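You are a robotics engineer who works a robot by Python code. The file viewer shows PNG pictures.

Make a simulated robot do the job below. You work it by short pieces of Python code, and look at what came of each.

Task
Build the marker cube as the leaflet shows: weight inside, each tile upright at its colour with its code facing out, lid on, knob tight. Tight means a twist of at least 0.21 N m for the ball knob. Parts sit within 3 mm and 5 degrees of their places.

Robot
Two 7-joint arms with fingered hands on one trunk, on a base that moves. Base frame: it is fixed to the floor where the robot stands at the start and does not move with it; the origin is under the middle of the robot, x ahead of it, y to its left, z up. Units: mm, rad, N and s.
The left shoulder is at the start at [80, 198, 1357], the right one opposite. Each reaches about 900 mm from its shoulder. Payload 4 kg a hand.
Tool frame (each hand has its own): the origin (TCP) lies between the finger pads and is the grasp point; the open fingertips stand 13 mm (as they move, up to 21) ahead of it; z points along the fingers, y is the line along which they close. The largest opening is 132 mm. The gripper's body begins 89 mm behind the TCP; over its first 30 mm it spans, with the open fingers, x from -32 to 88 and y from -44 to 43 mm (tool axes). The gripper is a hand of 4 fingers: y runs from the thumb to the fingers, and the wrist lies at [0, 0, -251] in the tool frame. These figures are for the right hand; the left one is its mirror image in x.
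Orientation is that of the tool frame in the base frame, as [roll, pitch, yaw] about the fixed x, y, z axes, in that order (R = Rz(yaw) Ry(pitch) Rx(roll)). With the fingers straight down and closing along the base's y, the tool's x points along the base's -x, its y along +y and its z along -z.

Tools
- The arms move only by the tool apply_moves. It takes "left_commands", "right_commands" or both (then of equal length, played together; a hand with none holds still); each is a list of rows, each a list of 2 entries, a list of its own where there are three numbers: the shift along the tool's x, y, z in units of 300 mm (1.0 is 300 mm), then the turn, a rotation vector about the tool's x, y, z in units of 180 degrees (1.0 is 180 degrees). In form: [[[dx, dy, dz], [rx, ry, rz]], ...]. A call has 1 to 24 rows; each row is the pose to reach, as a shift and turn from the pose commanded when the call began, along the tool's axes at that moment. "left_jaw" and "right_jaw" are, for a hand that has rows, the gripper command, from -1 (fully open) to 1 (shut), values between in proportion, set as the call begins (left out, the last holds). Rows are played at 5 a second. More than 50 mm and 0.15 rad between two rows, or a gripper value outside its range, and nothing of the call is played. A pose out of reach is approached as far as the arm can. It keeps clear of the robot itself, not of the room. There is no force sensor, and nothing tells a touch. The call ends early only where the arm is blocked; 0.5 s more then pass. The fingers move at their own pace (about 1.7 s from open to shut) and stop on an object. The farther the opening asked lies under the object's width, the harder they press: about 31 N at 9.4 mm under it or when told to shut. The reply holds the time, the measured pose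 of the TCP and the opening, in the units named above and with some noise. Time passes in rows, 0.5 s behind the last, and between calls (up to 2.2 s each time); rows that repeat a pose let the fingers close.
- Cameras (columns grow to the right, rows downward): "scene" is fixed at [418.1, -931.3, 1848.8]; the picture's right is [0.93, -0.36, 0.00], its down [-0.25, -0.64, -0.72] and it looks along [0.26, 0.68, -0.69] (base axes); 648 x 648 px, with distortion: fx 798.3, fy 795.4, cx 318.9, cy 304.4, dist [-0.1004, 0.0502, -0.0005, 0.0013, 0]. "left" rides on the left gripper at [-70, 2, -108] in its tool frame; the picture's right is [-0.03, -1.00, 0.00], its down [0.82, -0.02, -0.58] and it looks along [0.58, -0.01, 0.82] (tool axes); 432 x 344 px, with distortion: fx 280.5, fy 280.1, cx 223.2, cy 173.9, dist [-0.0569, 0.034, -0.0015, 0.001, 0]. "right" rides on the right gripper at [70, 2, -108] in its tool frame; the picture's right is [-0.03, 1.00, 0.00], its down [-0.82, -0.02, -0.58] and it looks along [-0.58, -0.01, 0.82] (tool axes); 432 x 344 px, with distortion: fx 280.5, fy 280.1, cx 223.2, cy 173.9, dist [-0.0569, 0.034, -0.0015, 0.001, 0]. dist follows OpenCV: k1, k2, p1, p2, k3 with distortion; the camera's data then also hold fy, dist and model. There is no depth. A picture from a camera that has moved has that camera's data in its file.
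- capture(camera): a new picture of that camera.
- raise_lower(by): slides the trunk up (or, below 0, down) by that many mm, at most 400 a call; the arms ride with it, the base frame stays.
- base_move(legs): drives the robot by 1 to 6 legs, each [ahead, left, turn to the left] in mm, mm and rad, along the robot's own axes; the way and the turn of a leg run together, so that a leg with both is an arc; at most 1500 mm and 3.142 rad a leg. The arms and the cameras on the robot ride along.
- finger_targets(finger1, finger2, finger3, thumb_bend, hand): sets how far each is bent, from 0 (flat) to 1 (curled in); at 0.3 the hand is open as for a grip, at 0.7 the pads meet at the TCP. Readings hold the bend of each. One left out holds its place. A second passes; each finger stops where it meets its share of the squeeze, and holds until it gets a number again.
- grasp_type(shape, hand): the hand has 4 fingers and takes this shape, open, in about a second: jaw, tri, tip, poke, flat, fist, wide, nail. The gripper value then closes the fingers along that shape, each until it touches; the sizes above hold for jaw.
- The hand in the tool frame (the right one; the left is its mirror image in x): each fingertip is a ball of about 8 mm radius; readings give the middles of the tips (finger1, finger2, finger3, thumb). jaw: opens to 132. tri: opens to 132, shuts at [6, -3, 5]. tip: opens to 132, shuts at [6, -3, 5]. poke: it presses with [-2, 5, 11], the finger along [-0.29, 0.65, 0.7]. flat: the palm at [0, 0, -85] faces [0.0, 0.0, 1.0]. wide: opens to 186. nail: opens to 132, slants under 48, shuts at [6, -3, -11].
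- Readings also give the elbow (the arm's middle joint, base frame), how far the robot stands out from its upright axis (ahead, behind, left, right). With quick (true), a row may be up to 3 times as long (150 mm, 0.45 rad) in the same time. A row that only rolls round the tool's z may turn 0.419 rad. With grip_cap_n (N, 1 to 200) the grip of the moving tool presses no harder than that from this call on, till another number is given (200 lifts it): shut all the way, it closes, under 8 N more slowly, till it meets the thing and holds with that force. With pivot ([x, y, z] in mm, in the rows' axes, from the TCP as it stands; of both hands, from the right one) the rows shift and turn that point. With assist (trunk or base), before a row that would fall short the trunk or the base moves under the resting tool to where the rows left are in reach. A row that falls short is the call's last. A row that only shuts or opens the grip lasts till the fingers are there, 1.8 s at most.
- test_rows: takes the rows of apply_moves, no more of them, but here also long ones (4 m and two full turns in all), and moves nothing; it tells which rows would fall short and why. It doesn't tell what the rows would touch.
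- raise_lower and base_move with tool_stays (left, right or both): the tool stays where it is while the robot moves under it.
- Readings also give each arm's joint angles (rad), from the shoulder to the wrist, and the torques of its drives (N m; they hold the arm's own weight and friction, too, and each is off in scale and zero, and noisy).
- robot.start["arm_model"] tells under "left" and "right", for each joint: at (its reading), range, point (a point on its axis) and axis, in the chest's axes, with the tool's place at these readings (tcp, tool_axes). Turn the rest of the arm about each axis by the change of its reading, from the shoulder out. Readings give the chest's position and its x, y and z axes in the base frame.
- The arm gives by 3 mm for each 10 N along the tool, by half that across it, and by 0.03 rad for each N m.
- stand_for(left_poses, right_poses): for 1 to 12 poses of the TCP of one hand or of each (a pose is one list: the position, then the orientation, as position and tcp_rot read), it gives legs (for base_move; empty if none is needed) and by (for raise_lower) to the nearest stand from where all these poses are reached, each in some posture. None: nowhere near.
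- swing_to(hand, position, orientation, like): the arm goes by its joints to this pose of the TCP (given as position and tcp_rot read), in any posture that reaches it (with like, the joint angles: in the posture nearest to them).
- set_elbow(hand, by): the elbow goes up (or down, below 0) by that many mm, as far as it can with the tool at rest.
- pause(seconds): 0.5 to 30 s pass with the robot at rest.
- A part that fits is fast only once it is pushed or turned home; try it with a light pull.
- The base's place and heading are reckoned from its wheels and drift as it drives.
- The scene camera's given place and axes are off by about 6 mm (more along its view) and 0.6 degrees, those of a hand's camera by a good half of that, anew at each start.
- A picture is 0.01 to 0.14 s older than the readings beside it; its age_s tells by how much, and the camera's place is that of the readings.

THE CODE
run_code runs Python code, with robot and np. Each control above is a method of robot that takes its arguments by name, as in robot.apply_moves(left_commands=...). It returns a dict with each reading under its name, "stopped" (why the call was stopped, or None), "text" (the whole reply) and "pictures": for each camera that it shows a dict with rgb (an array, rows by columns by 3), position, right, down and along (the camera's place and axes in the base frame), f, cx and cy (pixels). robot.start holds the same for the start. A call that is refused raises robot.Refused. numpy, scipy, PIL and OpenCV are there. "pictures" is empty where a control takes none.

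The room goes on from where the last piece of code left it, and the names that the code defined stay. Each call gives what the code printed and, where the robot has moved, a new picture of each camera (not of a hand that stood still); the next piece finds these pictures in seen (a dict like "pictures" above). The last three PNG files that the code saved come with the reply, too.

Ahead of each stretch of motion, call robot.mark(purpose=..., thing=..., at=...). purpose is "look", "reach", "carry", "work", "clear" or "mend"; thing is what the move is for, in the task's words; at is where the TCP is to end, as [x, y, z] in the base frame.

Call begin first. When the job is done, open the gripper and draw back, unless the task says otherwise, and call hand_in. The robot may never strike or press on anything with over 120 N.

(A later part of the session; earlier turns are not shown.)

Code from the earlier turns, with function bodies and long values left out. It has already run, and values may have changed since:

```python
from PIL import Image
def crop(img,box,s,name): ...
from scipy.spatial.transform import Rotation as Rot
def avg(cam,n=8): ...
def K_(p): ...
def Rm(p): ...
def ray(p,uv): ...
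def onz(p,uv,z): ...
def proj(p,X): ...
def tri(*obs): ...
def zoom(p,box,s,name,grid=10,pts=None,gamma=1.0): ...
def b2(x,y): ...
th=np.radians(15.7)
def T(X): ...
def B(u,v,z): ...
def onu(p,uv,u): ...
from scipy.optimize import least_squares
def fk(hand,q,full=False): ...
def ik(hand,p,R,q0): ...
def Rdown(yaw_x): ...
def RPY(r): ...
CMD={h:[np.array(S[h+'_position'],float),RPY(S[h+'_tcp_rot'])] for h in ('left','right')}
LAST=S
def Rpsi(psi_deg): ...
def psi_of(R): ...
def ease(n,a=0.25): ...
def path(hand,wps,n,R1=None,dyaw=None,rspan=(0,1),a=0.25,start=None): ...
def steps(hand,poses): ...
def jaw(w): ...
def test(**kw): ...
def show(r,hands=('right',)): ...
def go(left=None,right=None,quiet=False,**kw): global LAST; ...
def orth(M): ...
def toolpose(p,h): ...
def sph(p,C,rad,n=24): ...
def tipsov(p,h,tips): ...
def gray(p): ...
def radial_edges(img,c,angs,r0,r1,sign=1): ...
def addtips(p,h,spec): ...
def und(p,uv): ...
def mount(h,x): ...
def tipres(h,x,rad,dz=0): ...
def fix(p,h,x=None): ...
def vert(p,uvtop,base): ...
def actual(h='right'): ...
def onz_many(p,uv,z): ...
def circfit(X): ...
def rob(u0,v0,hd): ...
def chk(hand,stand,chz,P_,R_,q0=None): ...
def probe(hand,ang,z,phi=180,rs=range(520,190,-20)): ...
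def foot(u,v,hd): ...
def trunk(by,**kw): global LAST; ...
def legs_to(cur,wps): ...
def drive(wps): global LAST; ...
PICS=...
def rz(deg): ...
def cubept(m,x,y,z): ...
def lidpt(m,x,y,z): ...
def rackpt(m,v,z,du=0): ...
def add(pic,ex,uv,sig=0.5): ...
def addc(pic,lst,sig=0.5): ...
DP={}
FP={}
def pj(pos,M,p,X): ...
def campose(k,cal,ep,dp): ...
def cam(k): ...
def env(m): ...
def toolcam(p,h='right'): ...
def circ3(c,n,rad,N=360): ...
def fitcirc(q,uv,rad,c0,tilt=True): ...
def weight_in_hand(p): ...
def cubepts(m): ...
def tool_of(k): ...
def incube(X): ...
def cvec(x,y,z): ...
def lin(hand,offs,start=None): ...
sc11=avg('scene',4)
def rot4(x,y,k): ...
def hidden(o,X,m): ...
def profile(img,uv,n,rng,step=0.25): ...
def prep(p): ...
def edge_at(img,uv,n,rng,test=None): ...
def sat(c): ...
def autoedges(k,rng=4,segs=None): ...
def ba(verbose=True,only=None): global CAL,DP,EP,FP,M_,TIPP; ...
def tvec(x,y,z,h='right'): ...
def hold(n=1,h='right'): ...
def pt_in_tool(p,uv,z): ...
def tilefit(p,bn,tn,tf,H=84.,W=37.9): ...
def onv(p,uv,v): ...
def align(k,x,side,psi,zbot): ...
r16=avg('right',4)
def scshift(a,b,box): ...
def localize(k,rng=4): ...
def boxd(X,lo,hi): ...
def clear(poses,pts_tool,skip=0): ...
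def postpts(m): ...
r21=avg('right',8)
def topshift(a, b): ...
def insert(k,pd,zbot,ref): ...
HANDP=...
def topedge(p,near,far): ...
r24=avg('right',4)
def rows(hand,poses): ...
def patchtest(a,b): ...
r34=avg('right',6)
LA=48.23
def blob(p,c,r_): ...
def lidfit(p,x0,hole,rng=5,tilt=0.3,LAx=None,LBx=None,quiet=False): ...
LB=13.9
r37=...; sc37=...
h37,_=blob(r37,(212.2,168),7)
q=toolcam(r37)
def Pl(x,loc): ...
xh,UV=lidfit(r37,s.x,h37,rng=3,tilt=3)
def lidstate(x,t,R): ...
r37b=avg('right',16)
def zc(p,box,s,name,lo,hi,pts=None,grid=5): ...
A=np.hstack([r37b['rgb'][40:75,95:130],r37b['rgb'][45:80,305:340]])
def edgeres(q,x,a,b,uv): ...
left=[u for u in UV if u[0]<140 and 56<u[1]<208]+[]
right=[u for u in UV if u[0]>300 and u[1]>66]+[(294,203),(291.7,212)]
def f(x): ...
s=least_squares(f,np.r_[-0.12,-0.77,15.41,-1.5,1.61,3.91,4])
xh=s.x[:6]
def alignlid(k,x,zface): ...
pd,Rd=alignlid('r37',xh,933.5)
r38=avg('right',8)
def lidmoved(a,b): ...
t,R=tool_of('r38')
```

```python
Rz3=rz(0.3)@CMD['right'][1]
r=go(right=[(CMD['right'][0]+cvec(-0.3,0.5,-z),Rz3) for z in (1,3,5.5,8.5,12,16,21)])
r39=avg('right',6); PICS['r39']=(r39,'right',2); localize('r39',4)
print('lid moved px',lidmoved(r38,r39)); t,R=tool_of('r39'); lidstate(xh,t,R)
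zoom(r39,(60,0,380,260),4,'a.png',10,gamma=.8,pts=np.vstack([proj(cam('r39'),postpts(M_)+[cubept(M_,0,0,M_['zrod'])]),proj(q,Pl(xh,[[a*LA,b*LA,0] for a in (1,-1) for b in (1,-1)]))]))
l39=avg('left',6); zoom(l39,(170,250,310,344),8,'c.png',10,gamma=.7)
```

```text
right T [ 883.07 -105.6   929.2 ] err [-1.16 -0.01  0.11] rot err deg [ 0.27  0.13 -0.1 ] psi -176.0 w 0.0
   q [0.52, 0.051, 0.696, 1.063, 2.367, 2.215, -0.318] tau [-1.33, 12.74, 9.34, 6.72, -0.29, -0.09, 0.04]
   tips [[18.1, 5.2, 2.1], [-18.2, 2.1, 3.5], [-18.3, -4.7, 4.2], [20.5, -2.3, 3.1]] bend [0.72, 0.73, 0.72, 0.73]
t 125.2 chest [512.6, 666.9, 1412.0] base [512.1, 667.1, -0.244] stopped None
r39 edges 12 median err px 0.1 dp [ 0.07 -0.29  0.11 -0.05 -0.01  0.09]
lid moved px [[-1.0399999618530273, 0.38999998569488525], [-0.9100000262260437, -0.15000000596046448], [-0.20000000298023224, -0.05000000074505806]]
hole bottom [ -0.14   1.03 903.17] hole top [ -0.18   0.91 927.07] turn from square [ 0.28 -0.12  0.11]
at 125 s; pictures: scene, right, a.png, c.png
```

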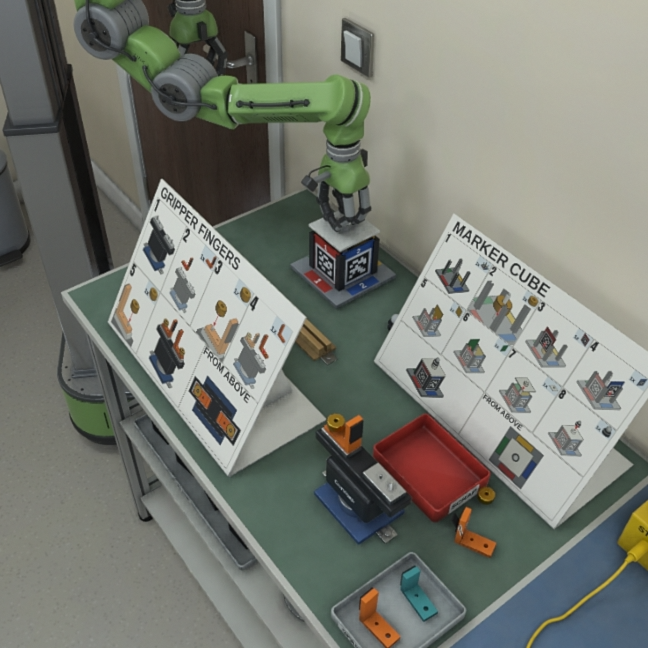

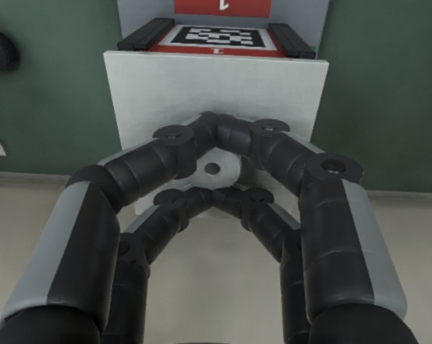

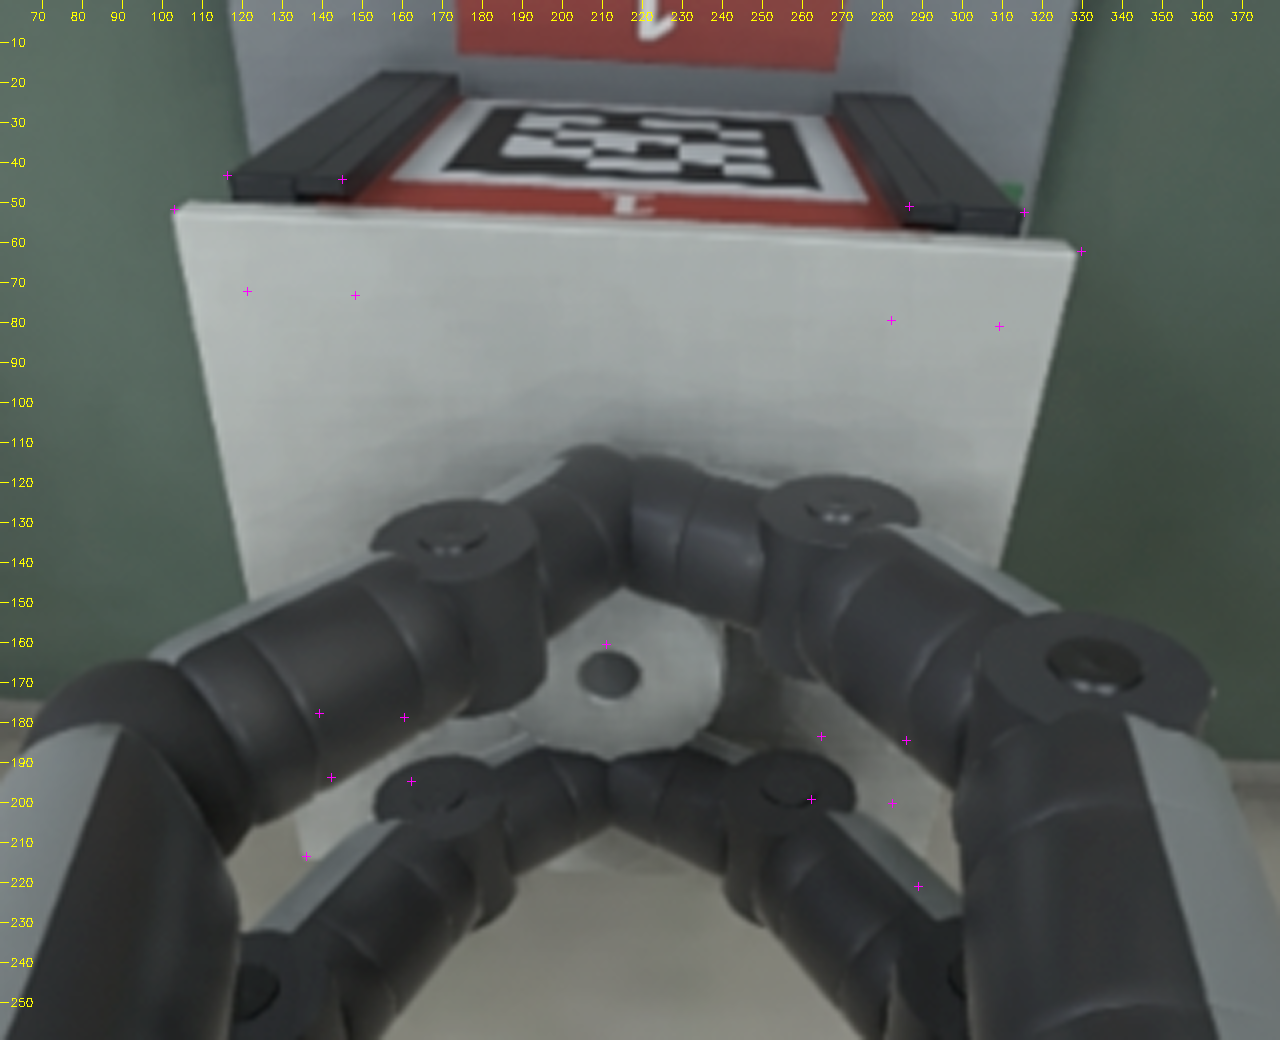

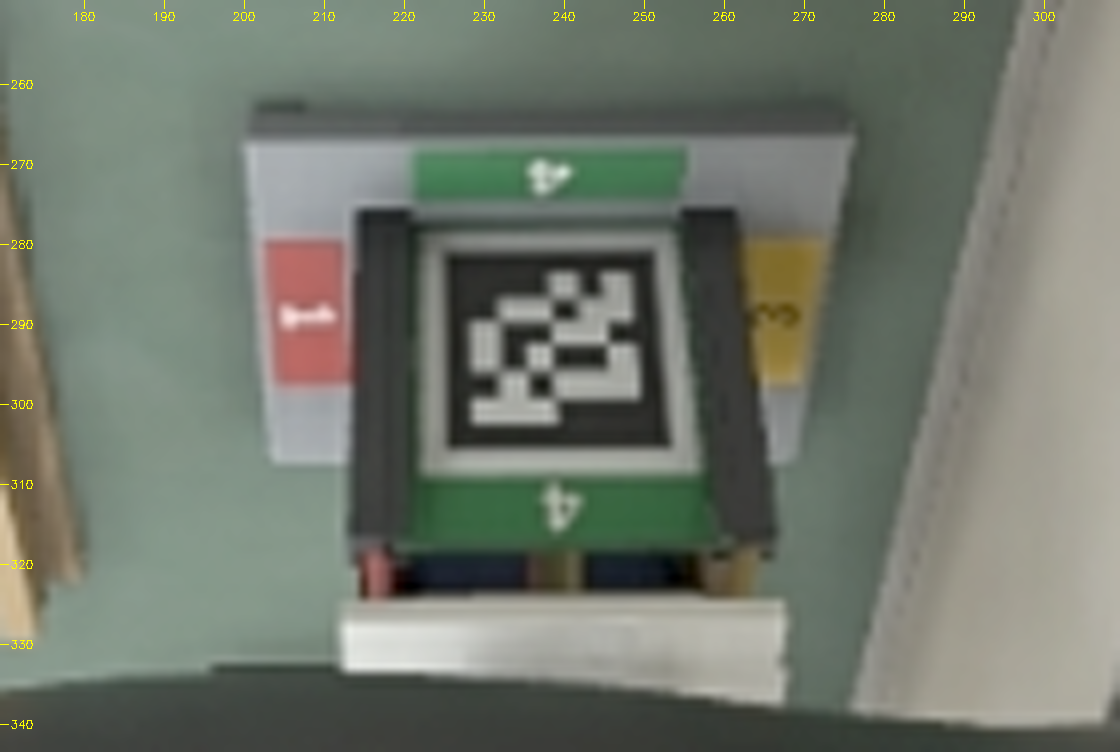

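```python
r=go(right=lin('right',[cvec(0.1,-0.7,-z) for z in (2.5,6,9,11.5,14,16)]))
r40=avg('right',8); PICS['r40']=(r40,'right',2); localize('r40',4)
print('lid moved px',lidmoved(r38,r40)); t,R=tool_of('r40'); lidstate(xh,t,R)
zoom(r40,(60,0,380,260),4,'a.png',10,gamma=.8,pts=np.vstack([proj(cam('r40'),postpts(M_)+[cubept(M_,0,0,M_['zrod'])]),proj(q,Pl(xh,[[a*LA,b*LA,0] for a in (1,-1) for b in (1,-1)]))]))
l40=avg('left',8); zoom(l40,(195,290,285,344),12,'c.png',5,gamma=.7)
sc40=avg('scene',8); zoom(sc40,(290,200,400,310),9,'b.png',10,gamma=.7)
```

```text
right T [ 883.08 -107.06  914.7 ] err [-1.26 -0.77  1.61] rot err deg [ 0.18  0.22 -0.1 ] psi -176.0 w 0.0
   q [0.522, 0.066, 0.651, 1.054, 2.403, 2.154, -0.281] tau [-1.68, 12.8, 8.82, 5.9, -0.14, -0.19, 0.05]
   tips [[18.1, 5.2, 2.1], [-18.2, 2.1, 3.5], [-18.3, -4.7, 4.2], [20.5, -2.3, 3.1]] bend [0.72, 0.73, 0.72, 0.73]
t 126.7 chest [512.4, 667.2, 1412.0] base [512.1, 667.1, -0.244] stopped None
r40 edges 13 median err px 0.11 dp [ 0.55  0.16  0.2   0.01 -0.05  0.03]
lid moved px [[-0.8899999856948853, 0.5799999833106995], [-0.550000011920929, 0.10999999940395355], [0.30000001192092896, 0.30000001192092896]]
hole bottom [  0.21   0.08 888.3 ] hole top [  0.22  -0.02 912.2 ] turn from square [0.24 0.02 0.19]
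at 127 s; pictures: scene, right, a.png, c.png, b.png
```

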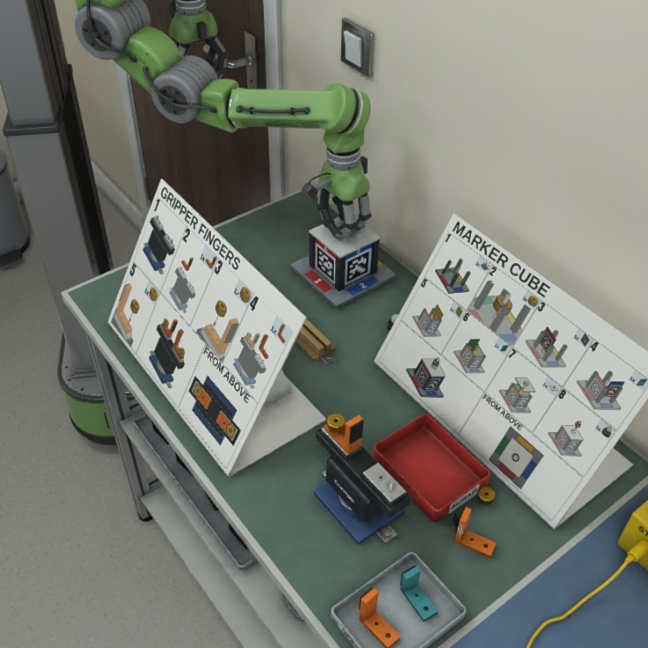

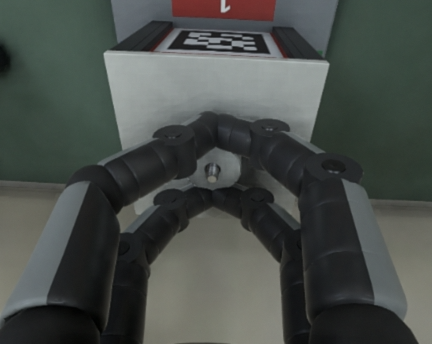

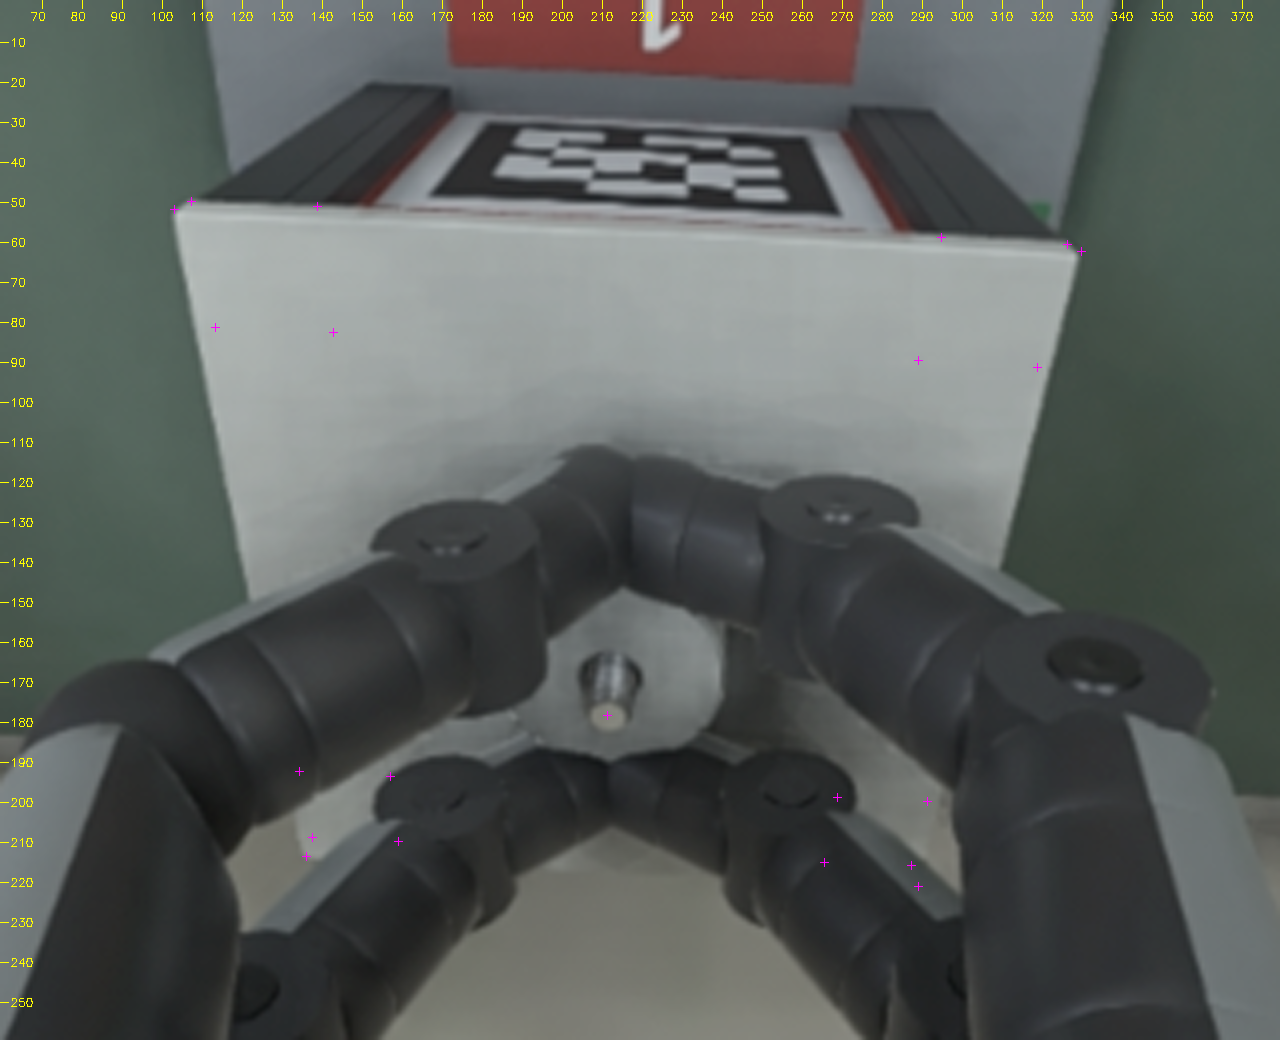

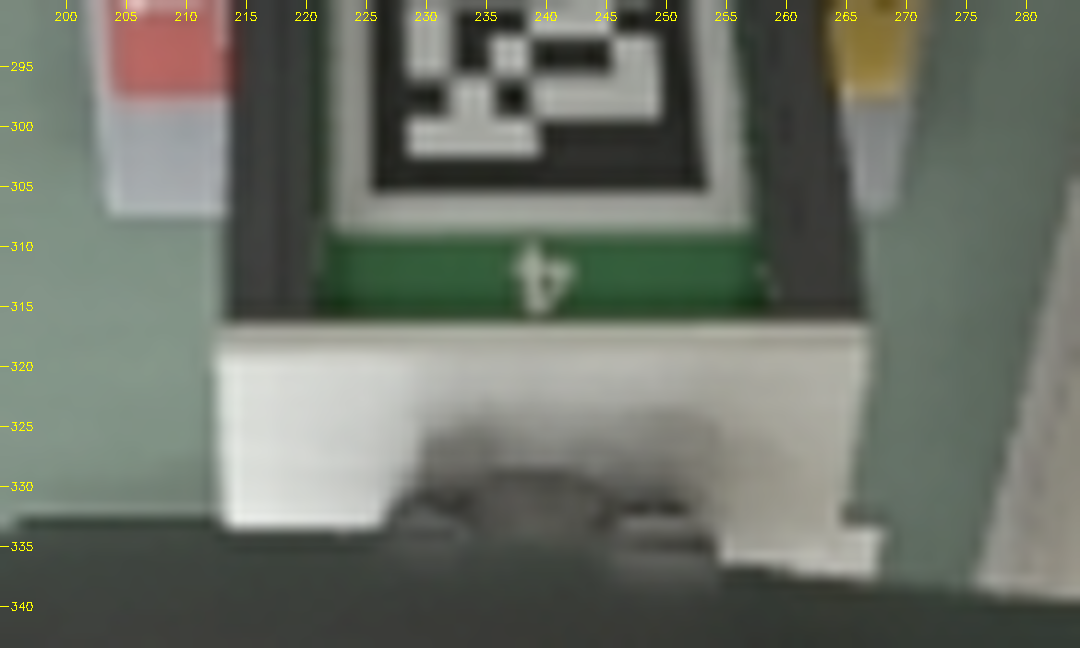

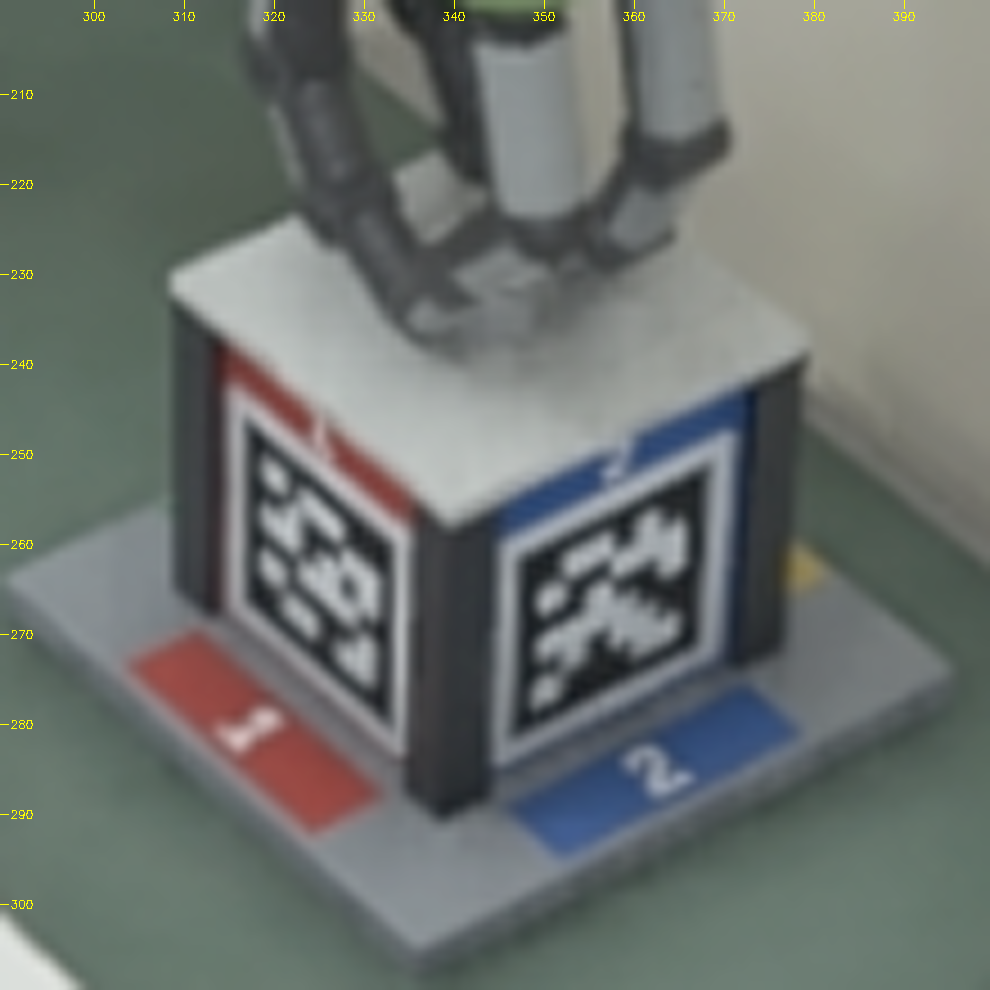

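```python
PICS['r24']=(r24,'right',2); addc('r24',[('-a,-a,zp',(354.3,68))],1.0); DP['r24']=np.zeros(6); localize('r24')
zoom(r24,(355,160,425,230),14,'a.png',5,gamma=.5)
zoom(r21,(30,25,100,90),14,'b.png',5,gamma=.5)
scn=cam('sc'); q16=cam('r16'); q9=cam('r9'); q8=cam('r8')
print('foot edge',[T(onz(q8,uv,801.5)) for uv in [(152,243.5),(287,241.6)]],[T(onz(q16,uv,801.5)) for uv in [(170,283.3),(268,282.3)]])
print('board edge on plane',[T(onv(q8,uv,-330)) for uv in [(148.3,247),(160,289)]],T(onv(scn,(453.5,213.5),-330)),T(onv(scn,(374,361),-330)))
# hand outline in the scene picture at ps=90 (tool x along v)
t11,R11=tool_of('r11'); t31,R31=tool_of('r31')
def box_ov(t,R,lo,hi): return proj(scn,np.array([[a,b,c] for a in (lo[0],hi[0]) for b in (lo[1],hi[1]) for c in (lo[2],hi[2])])@R.T+t)
sc31=None
t37,R37=tool_of('r37')
im1=sc11['rgb'][150:270,230:330]; im2=sc37['rgb'][110:230,290:390]
A=np.hstack([im1,im2]); P1=box_ov(t11,R11,(-50,-10,-145),(-32,10,-105))-[230,150]; P2=box_ov(t37,R37,(-50,-10,-145),(-32,10,-105))-[290,110]+[100,0]
zoom(A,(0,0,200,120),7,'c.png',10,pts=np.vstack([P1,P2]),gamma=.7)
```

```text
r24 edges 2 median err px 0.08 dp [-0.17  0.23 -0.32 -0.01  0.06  0.03]
foot edge [array([ 783.86, -327.07,  801.5 ]), array([ 970.89, -327.66,  801.5 ])] [array([ 784.22, -327.03,  801.5 ]), array([ 900.67, -326.99,  801.5 ])]
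board edge on plane [array([ 778.9 , -330.  ,  805.19]), array([ 806.73, -330.  ,  869.98])] [ 928.46 -330.   1063.36] [ 778.94 -330.    802.92]
at 127 s; pictures: a.png, b.png, c.png
```

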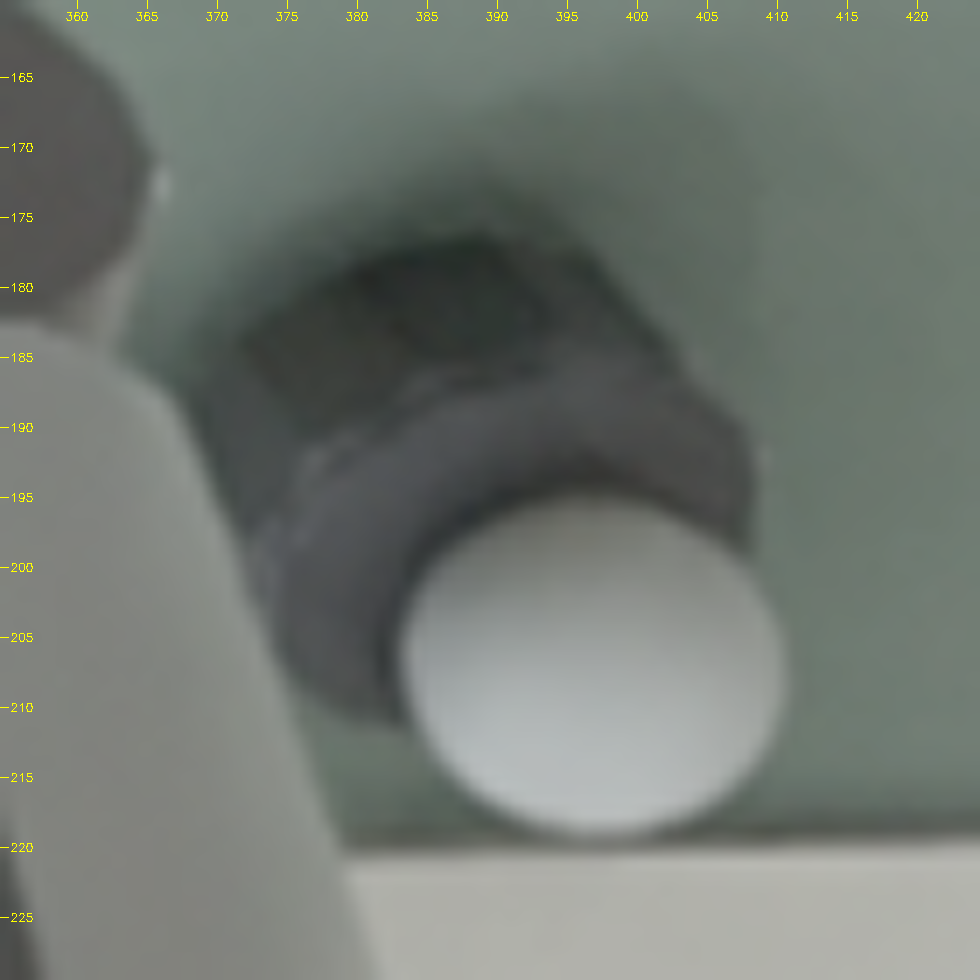

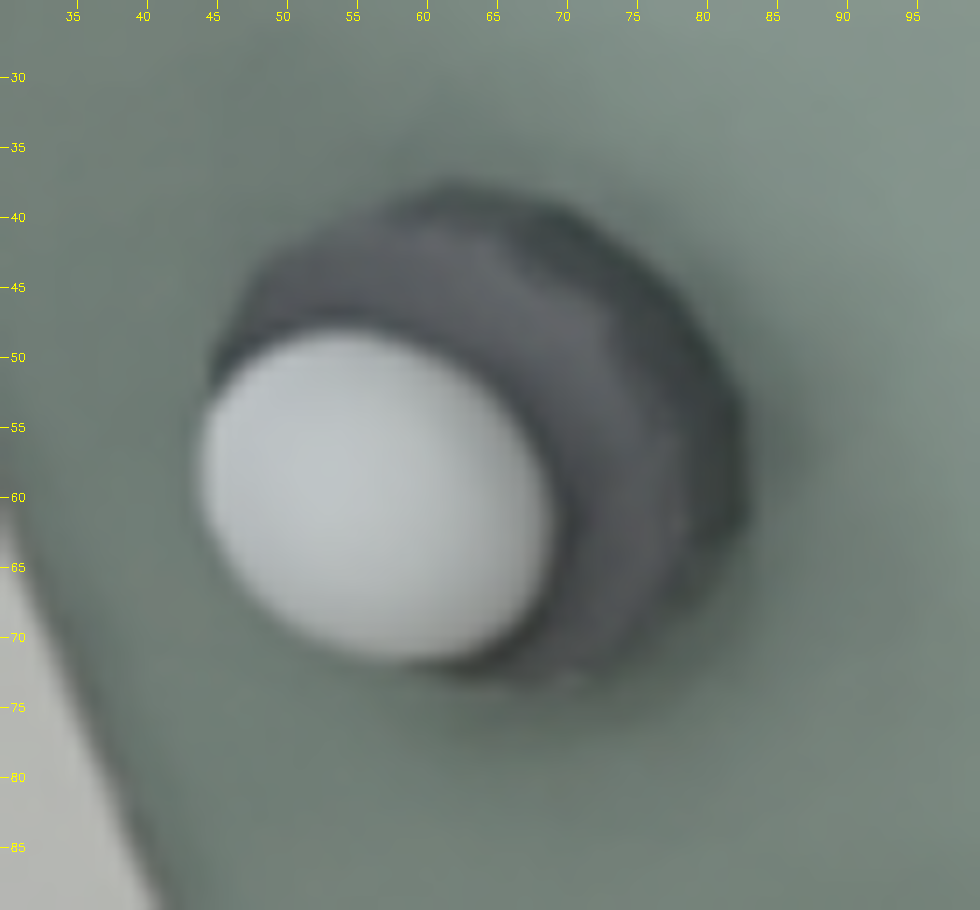

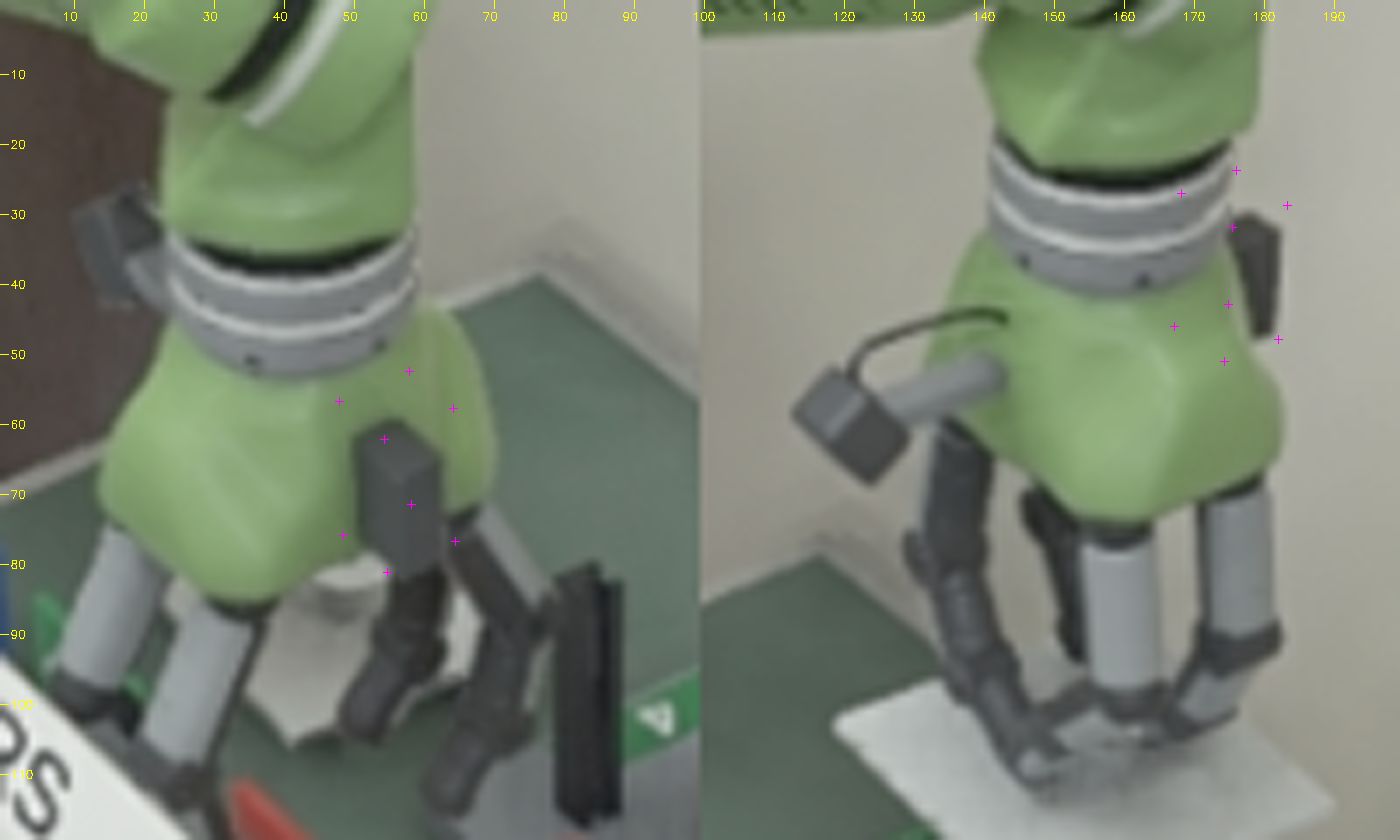

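```python
q24=cam('r24'); q21=cam('r21'); q16=cam('r16')
bc,e=tri((q24,(397,206.9)),(q21,(56.4,59.7)),(q16,(240,281.5)),(cam('r8'),(207.2,236.5))); print('ball',T(bc),e)
def cylov(q,c,rad,zs,n=24): return np.vstack([proj(q,circ3([c[0],c[1],z],[0,0,1],rad,n)) for z in zs])
ims=[]
for qq,p,bx in ((q24,r24,(360,165,420,225)),(q21,r21,(33,28,93,88)),(q16,r16,(210,242,270,302))):
    zoom(p,bx,8,'t.png',0,gamma=.5,pts=np.vstack([cylov(qq,bc,14,(799.5,815.5)),sph(qq,bc,9,16)])); ims.append(np.array(Image.open('t.png')))
Image.fromarray(np.hstack(ims)).save('a.png')
q=toolcam(r34)
def onx(p,uv,x):
    o,d=ray(p,uv); return o+d*(x-o[0])/d[0]
print('hinges w26',onx(q,(302,125.5),28),onx(q,(364,169),29),onx(q,(133,134.5),28))
print('hinges shut',onx(q,(269,127),28),onx(q,(333,165.5),29),onx(q,(172,134),28))
print('table',T(FP['tabFL']),T(FP['tabNL']))
```

```text
ball [ 863.94 -287.75  826.15] [0.29, 0.4, 0.38, 0.46]
hinges w26 [ 28.   35.2 -12.2] [ 29.    45.99 -43.81] [ 28.   -29.33 -16.3 ]
hinges shut [ 28.    22.35 -12.89] [ 29.    37.52 -41.61] [ 28.   -14.41 -16.76]
table [996.33 166.44 797.85] [415.87 167.33 797.86]
at 127 s; pictures: t.png, a.png
```

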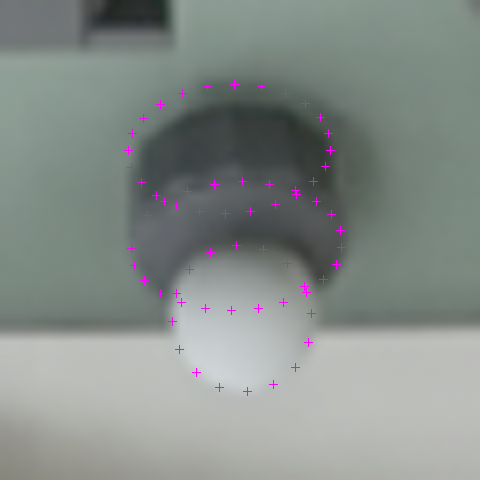

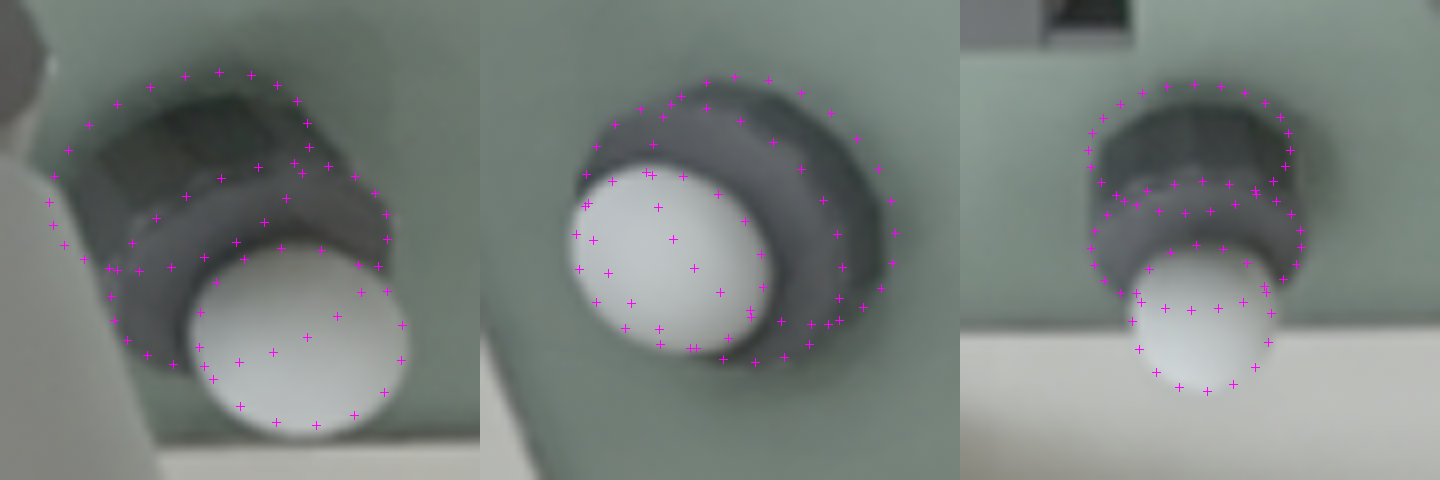

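```python
import inspect
print({k:(v if k not in('pictures','text') else '..') for k,v in LAST.items()})
for h in CMD: print(h,T(CMD[h][0]),psi_of(CMD[h][1]))
print(HANDP.shape if hasattr(HANDP,'shape') else type(HANDP))
```

```text
{'stopped': None, 'text': '..', 't': 126.7, 'left_position': [721.3, 576.5, 1041.4], 'left_tcp_rot': [-3.141, 0.001, -1.322], 'left_gripper_width': 50.1, 'left_shape': 'jaw', 'left_bend': [0.55, 0.55, 0.55, 0.55], 'left_fingertips': [[-17.8, 33.1, 5.1], [17.8, 33.2, 5.4], [18.1, -32.9, 5.1], [-18.7, -33.2, 5.4]], 'left_joint angles': [-1.012, -0.986, 1.569, 1.417, 1.117, -2.663, -0.522], 'left_joint torques': [0.1, 3.25, 10.12, 4.94, 0.08, 0.01, 0.01], 'left_elbow': [628.4, 857.0, 1198.0], 'right_position': [879.1, 135.9, 914.7], 'right_tcp_rot': [-3.114, 0.025, -2.798], 'right_gripper_width': 0.0, 'right_shape': 'jaw', 'right_bend': [0.72, 0.73, 0.72, 0.73], 'right_fingertips': [[18.1, 5.2, 2.1], [-18.2, 2.1, 3.5], [-18.3, -4.7, 4.2], [20.5, -2.3, 3.1]], 'right_joint angles': [0.522, 0.066, 0.651, 1.054, 2.403, 2.154, -0.281], 'right_joint torques': [-1.68, 12.8, 8.82, 5.9, -0.14, -0.19, 0.05], 'right_elbow': [649.2, 353.8, 1140.2], "right joints allow a turn about the tool's z of": [3.316, -2.793], 'trunk travel left (down, up)': [-823.0, 17.0], 'robot x, y, heading': [512.1, 667.1, -0.244], 'stands out': [534.0, 275.0, 400.0, 485.0], 'chest position': [512.4, 667.2, 1412.0], 'chest axes': [[0.9708, -0.2398, -0.0013], [0.2398, 0.9708, 0.0008], [0.001, -0.0011, 1.0]], 'pictures': '..'}
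left [ 852.14  360.08 1042.58] -91.37139204011505
right [ 884.33 -106.28  913.09] -175.9052947031628
(32, 3)
at 127 s; pictures: none, as the robot has not moved
```

```python
from PIL import Image
ps=avg('scene',6); pl=avg('left',6); pr=avg('right',6)
for n,p in (('s',ps),('l',pl),('r',pr)):
    im=Image.fromarray(np.clip(p['rgb'],0,255).astype('uint8')); im=im.resize((im.width*2,im.height*2),Image.LANCZOS); im.save(f'now_{n}.png')
```

```text
at 127 s; pictures: now_s.png, now_l.png, now_r.png
```

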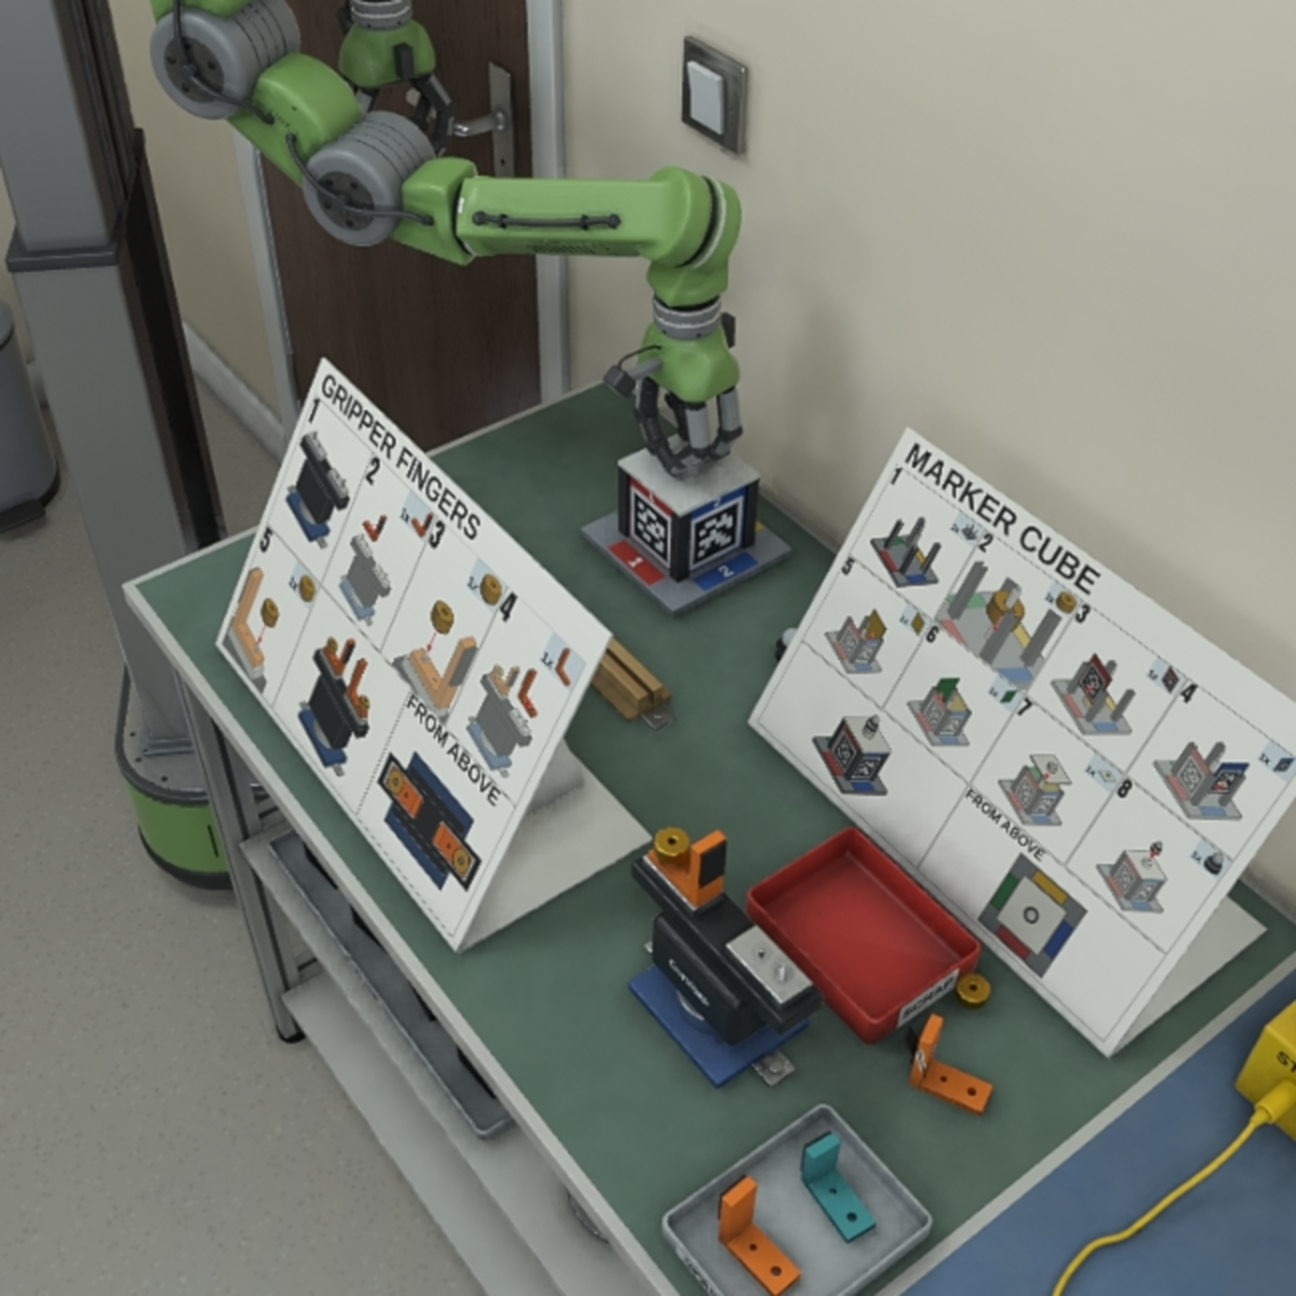

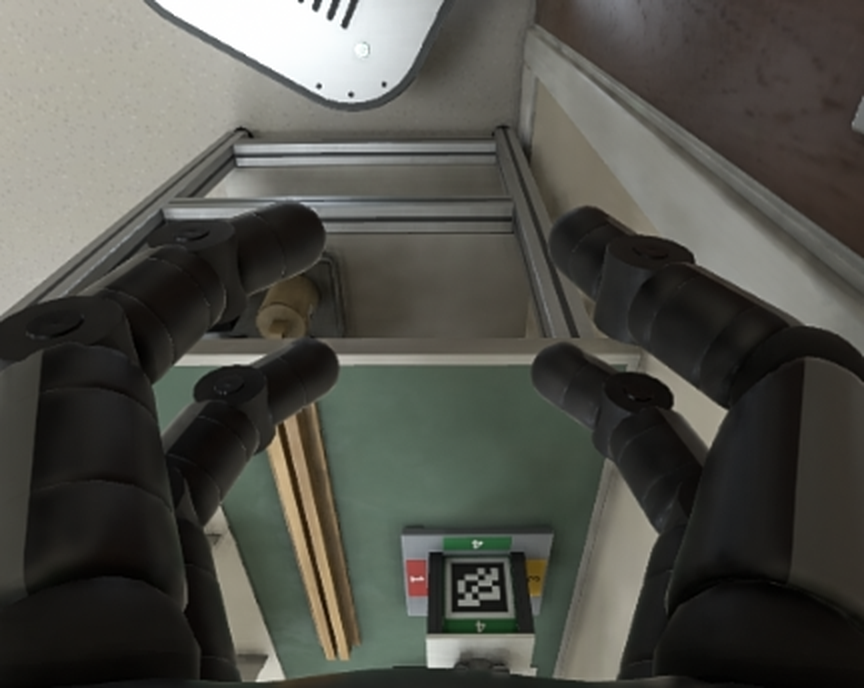

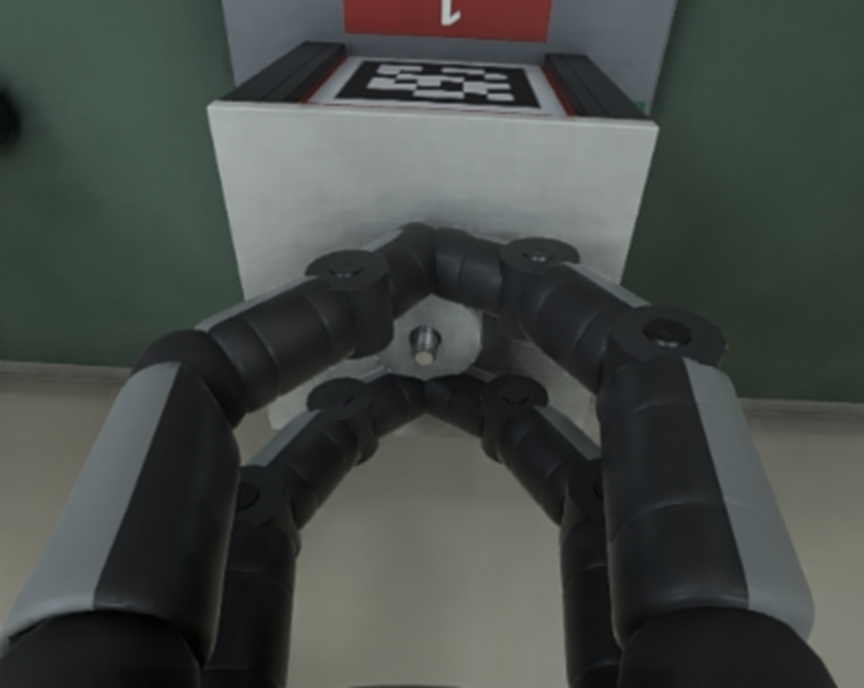

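```python
def handpts(w,h='right'):
    s=1 if h=='right' else -1; P=[]
    a=w/2+8
    for x in (-27,-10,10,27):
        for sy in (-1,1):
            P+=[(x,sy*(a+8),13),(x,sy*(a-8),13),(x,sy*(a+24),-14),(x,sy*max(58,a+26),-44),(x,sy*50,-85)]
    for z in (-89,-105,-120,-138):
        for x in (-35,0,35):
            for y in (-44,-22,0,22,44): P.append((x,y,z))
    for z in (-98,-118,-137):
        for y in (-13,0,13): P.append((-51,y,z))
    for z in (-95,-108,-135):
        for y in (-22,0,22): P+=[(70,y,z),(95,y,z)]
    for z,r_ in ((-155,40),(-175,40),(-200,48),(-230,52),(-260,52),(-290,50)):
        P+=[(r_*np.cos(t),r_*np.sin(t),z) for t in np.linspace(0,2*np.pi,16,endpoint=False)]
    P=np.array(P,float); P[:,0]*=s; return P
def boardd(Pt):
    a=np.array([778.5,803.]); b=np.array([928.5,1063.]); d=(b-a); L=np.linalg.norm(d); d/=L
    q=Pt[:,[0,2]]-a; s=np.clip(q@d,0,L); e=np.linalg.norm(q-s[:,None]*d,axis=1); e=np.maximum(e-4,0)
    return np.sqrt(e**2+np.maximum(Pt[:,1]+327,0)**2).min()
def clr(poses,w,h='right',skip=0):
    ps=[tuple(CMD[h])]+list(poses); HP=handpts(w,h); out={'board':1e9,'cube':1e9,'stud':1e9,'wall':1e9,'table':1e9}
    cu,cv=M_['cu'],M_['cv']
    for (a,Ra),(b,Rb_) in list(zip(ps,ps[1:]))[skip:]:
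        for k in (0.5,1):
            p=a+(b-a)*k; R=Ra@Rot.from_rotvec(k*Rot.from_matrix(Ra.T@Rb_).as_rotvec()).as_matrix()
            Pt=np.array([T(x) for x in HP@R.T+p])
            out['board']=min(out['board'],boardd(Pt)); out['cube']=min(out['cube'],boxd(Pt,(cu-48.2,cv-48.2,800),(cu+48.2,cv+48.2,898.3)))
            out['stud']=min(out['stud'],boxd(Pt,(cu-5,cv-5,800),(cu+5,cv+5,920.5))); out['wall']=min(out['wall'],1005-Pt[:,0].max()); out['table']=min(out['table'],Pt[:,2].min()-799.5)
    return {k:round(float(v),1) for k,v in out.items()}
print(T(bc))
hov=B(863.9,-287.7+18,990)
p0=CMD['right'][0]
ps_=path('right',[p0+[0,0,30],B(880,-135,972),hov],17,R1=Rpsi(90),dyaw=-94,rspan=(0.1,0.95))
print(steps('right',ps_)); print(clr(ps_,42,skip=2)); print(test(right=ps_))
stand=(674,503.6,-29.7)
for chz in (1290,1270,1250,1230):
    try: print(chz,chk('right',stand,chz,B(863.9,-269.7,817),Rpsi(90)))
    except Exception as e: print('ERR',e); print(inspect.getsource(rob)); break
```

```text
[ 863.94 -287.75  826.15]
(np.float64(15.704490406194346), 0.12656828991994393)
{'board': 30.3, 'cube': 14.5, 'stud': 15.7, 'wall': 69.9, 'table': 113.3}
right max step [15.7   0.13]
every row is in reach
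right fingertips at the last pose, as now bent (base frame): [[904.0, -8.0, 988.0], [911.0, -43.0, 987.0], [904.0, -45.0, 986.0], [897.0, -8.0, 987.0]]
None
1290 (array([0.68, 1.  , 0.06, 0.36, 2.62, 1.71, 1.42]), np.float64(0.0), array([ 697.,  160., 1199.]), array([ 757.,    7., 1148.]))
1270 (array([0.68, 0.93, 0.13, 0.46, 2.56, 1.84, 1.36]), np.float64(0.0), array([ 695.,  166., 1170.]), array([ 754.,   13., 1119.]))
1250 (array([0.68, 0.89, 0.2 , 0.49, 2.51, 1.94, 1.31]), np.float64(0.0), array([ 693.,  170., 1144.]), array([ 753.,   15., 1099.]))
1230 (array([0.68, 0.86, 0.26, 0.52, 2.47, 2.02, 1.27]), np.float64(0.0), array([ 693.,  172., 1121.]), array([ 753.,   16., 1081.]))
at 127 s; pictures: scene
```

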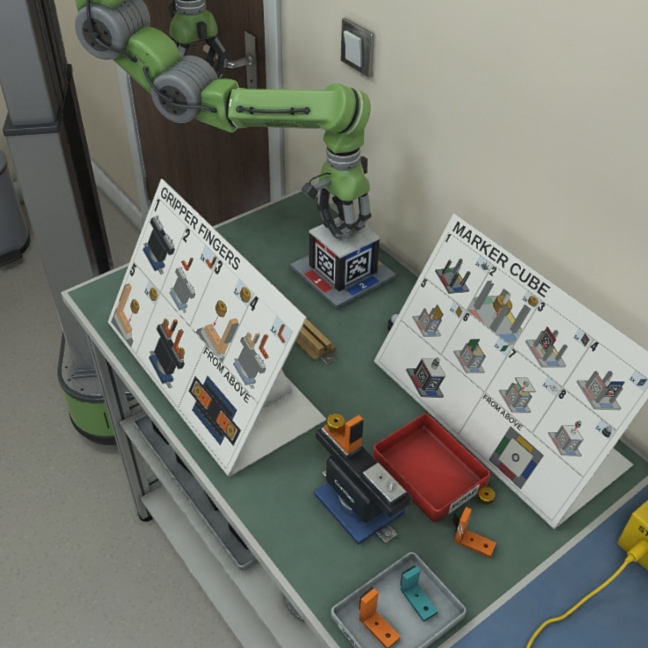

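```python
robot.mark(purpose='clear',thing='lid',at=(CMD['right'][0]+[0,0,2]).tolist())
r=go(right=lin('right',[[0,0,2],[0,0,2]]),right_jaw=jaw(42))
```

```text
right T [ 883.91 -106.67  916.2 ] err [-0.42 -0.38  1.11] rot err deg [ 0.2   0.17 -0.1 ] psi -176.0 w 45.7
   q [0.52, 0.066, 0.656, 1.052, 2.398, 2.161, -0.286] tau [-1.91, 11.9, 8.15, 5.54, -0.32, 0.14, -0.01]
   tips [[18.1, 29.3, 5.5], [-17.5, 30.7, 4.5], [-18.0, -29.7, 5.5], [18.0, -32.7, 5.6]] bend [0.57, 0.56, 0.56, 0.56]
t 127.6 chest [512.6, 666.7, 1411.7] base [512.1, 667.1, -0.244] stopped None
at 128 s; pictures: scene, right
```

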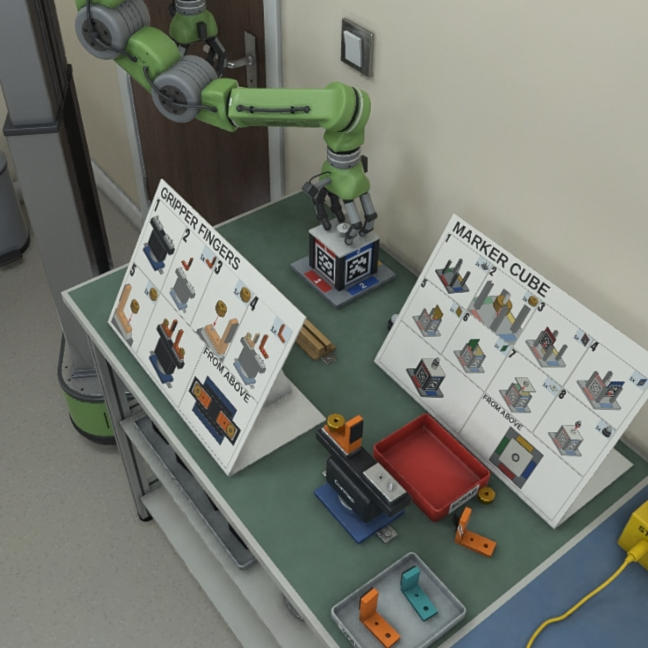

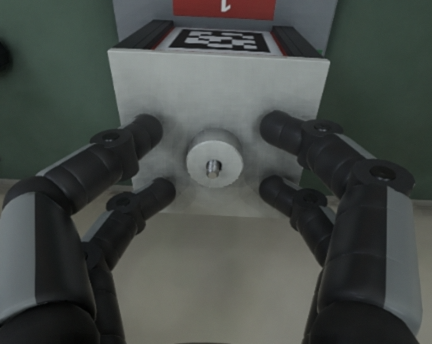

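```python
print(list(PICS.keys()))
p=avg('right',8); PICS['rel']=(p,'right',2); localize('rel'); q=cam('rel'); t_,R_=tool_of('rel'); print('tool',T(t_),psi_of(R_))
cs=[cubept(M_,sx*48.2,sy*48.2,898.3) for sx in(-1,1) for sy in (-1,1)]
c0=cubept(M_,0,0,0)
pts=np.vstack([proj(q,np.array(cs)),cylov(q,c0,14,[912.2],16),cylov(q,c0,3,[920.5],8)])
zoom(p,(90,0,345,235),5,'a.png',pts=pts)
zoom(p,(180,120,250,195),14,'b.png')
```

```text
['sc', 'l0', 'l1', 'r0', 'r1', 'r3', 'r7', 'l7', 'r8', 'r9', 'r10', 'r11', 'r13', 'r12', 'r14', 'r15', 'r16', 'r17', 'r20', 'r21', 'r22', 'r25', 'r26', 'r27', 'r28', 'r31', 'r32', 'r33', 'r34', 'r37', 'r38', 'r39', 'r40', 'r24']
rel edges 13 median err px 0.07 dp [ 0.48 -0.31  0.07 -0.03 -0.05  0.01]
tool [ 883.75 -106.51  915.81] -175.9837458751959
at 128 s; pictures: a.png, b.png
```

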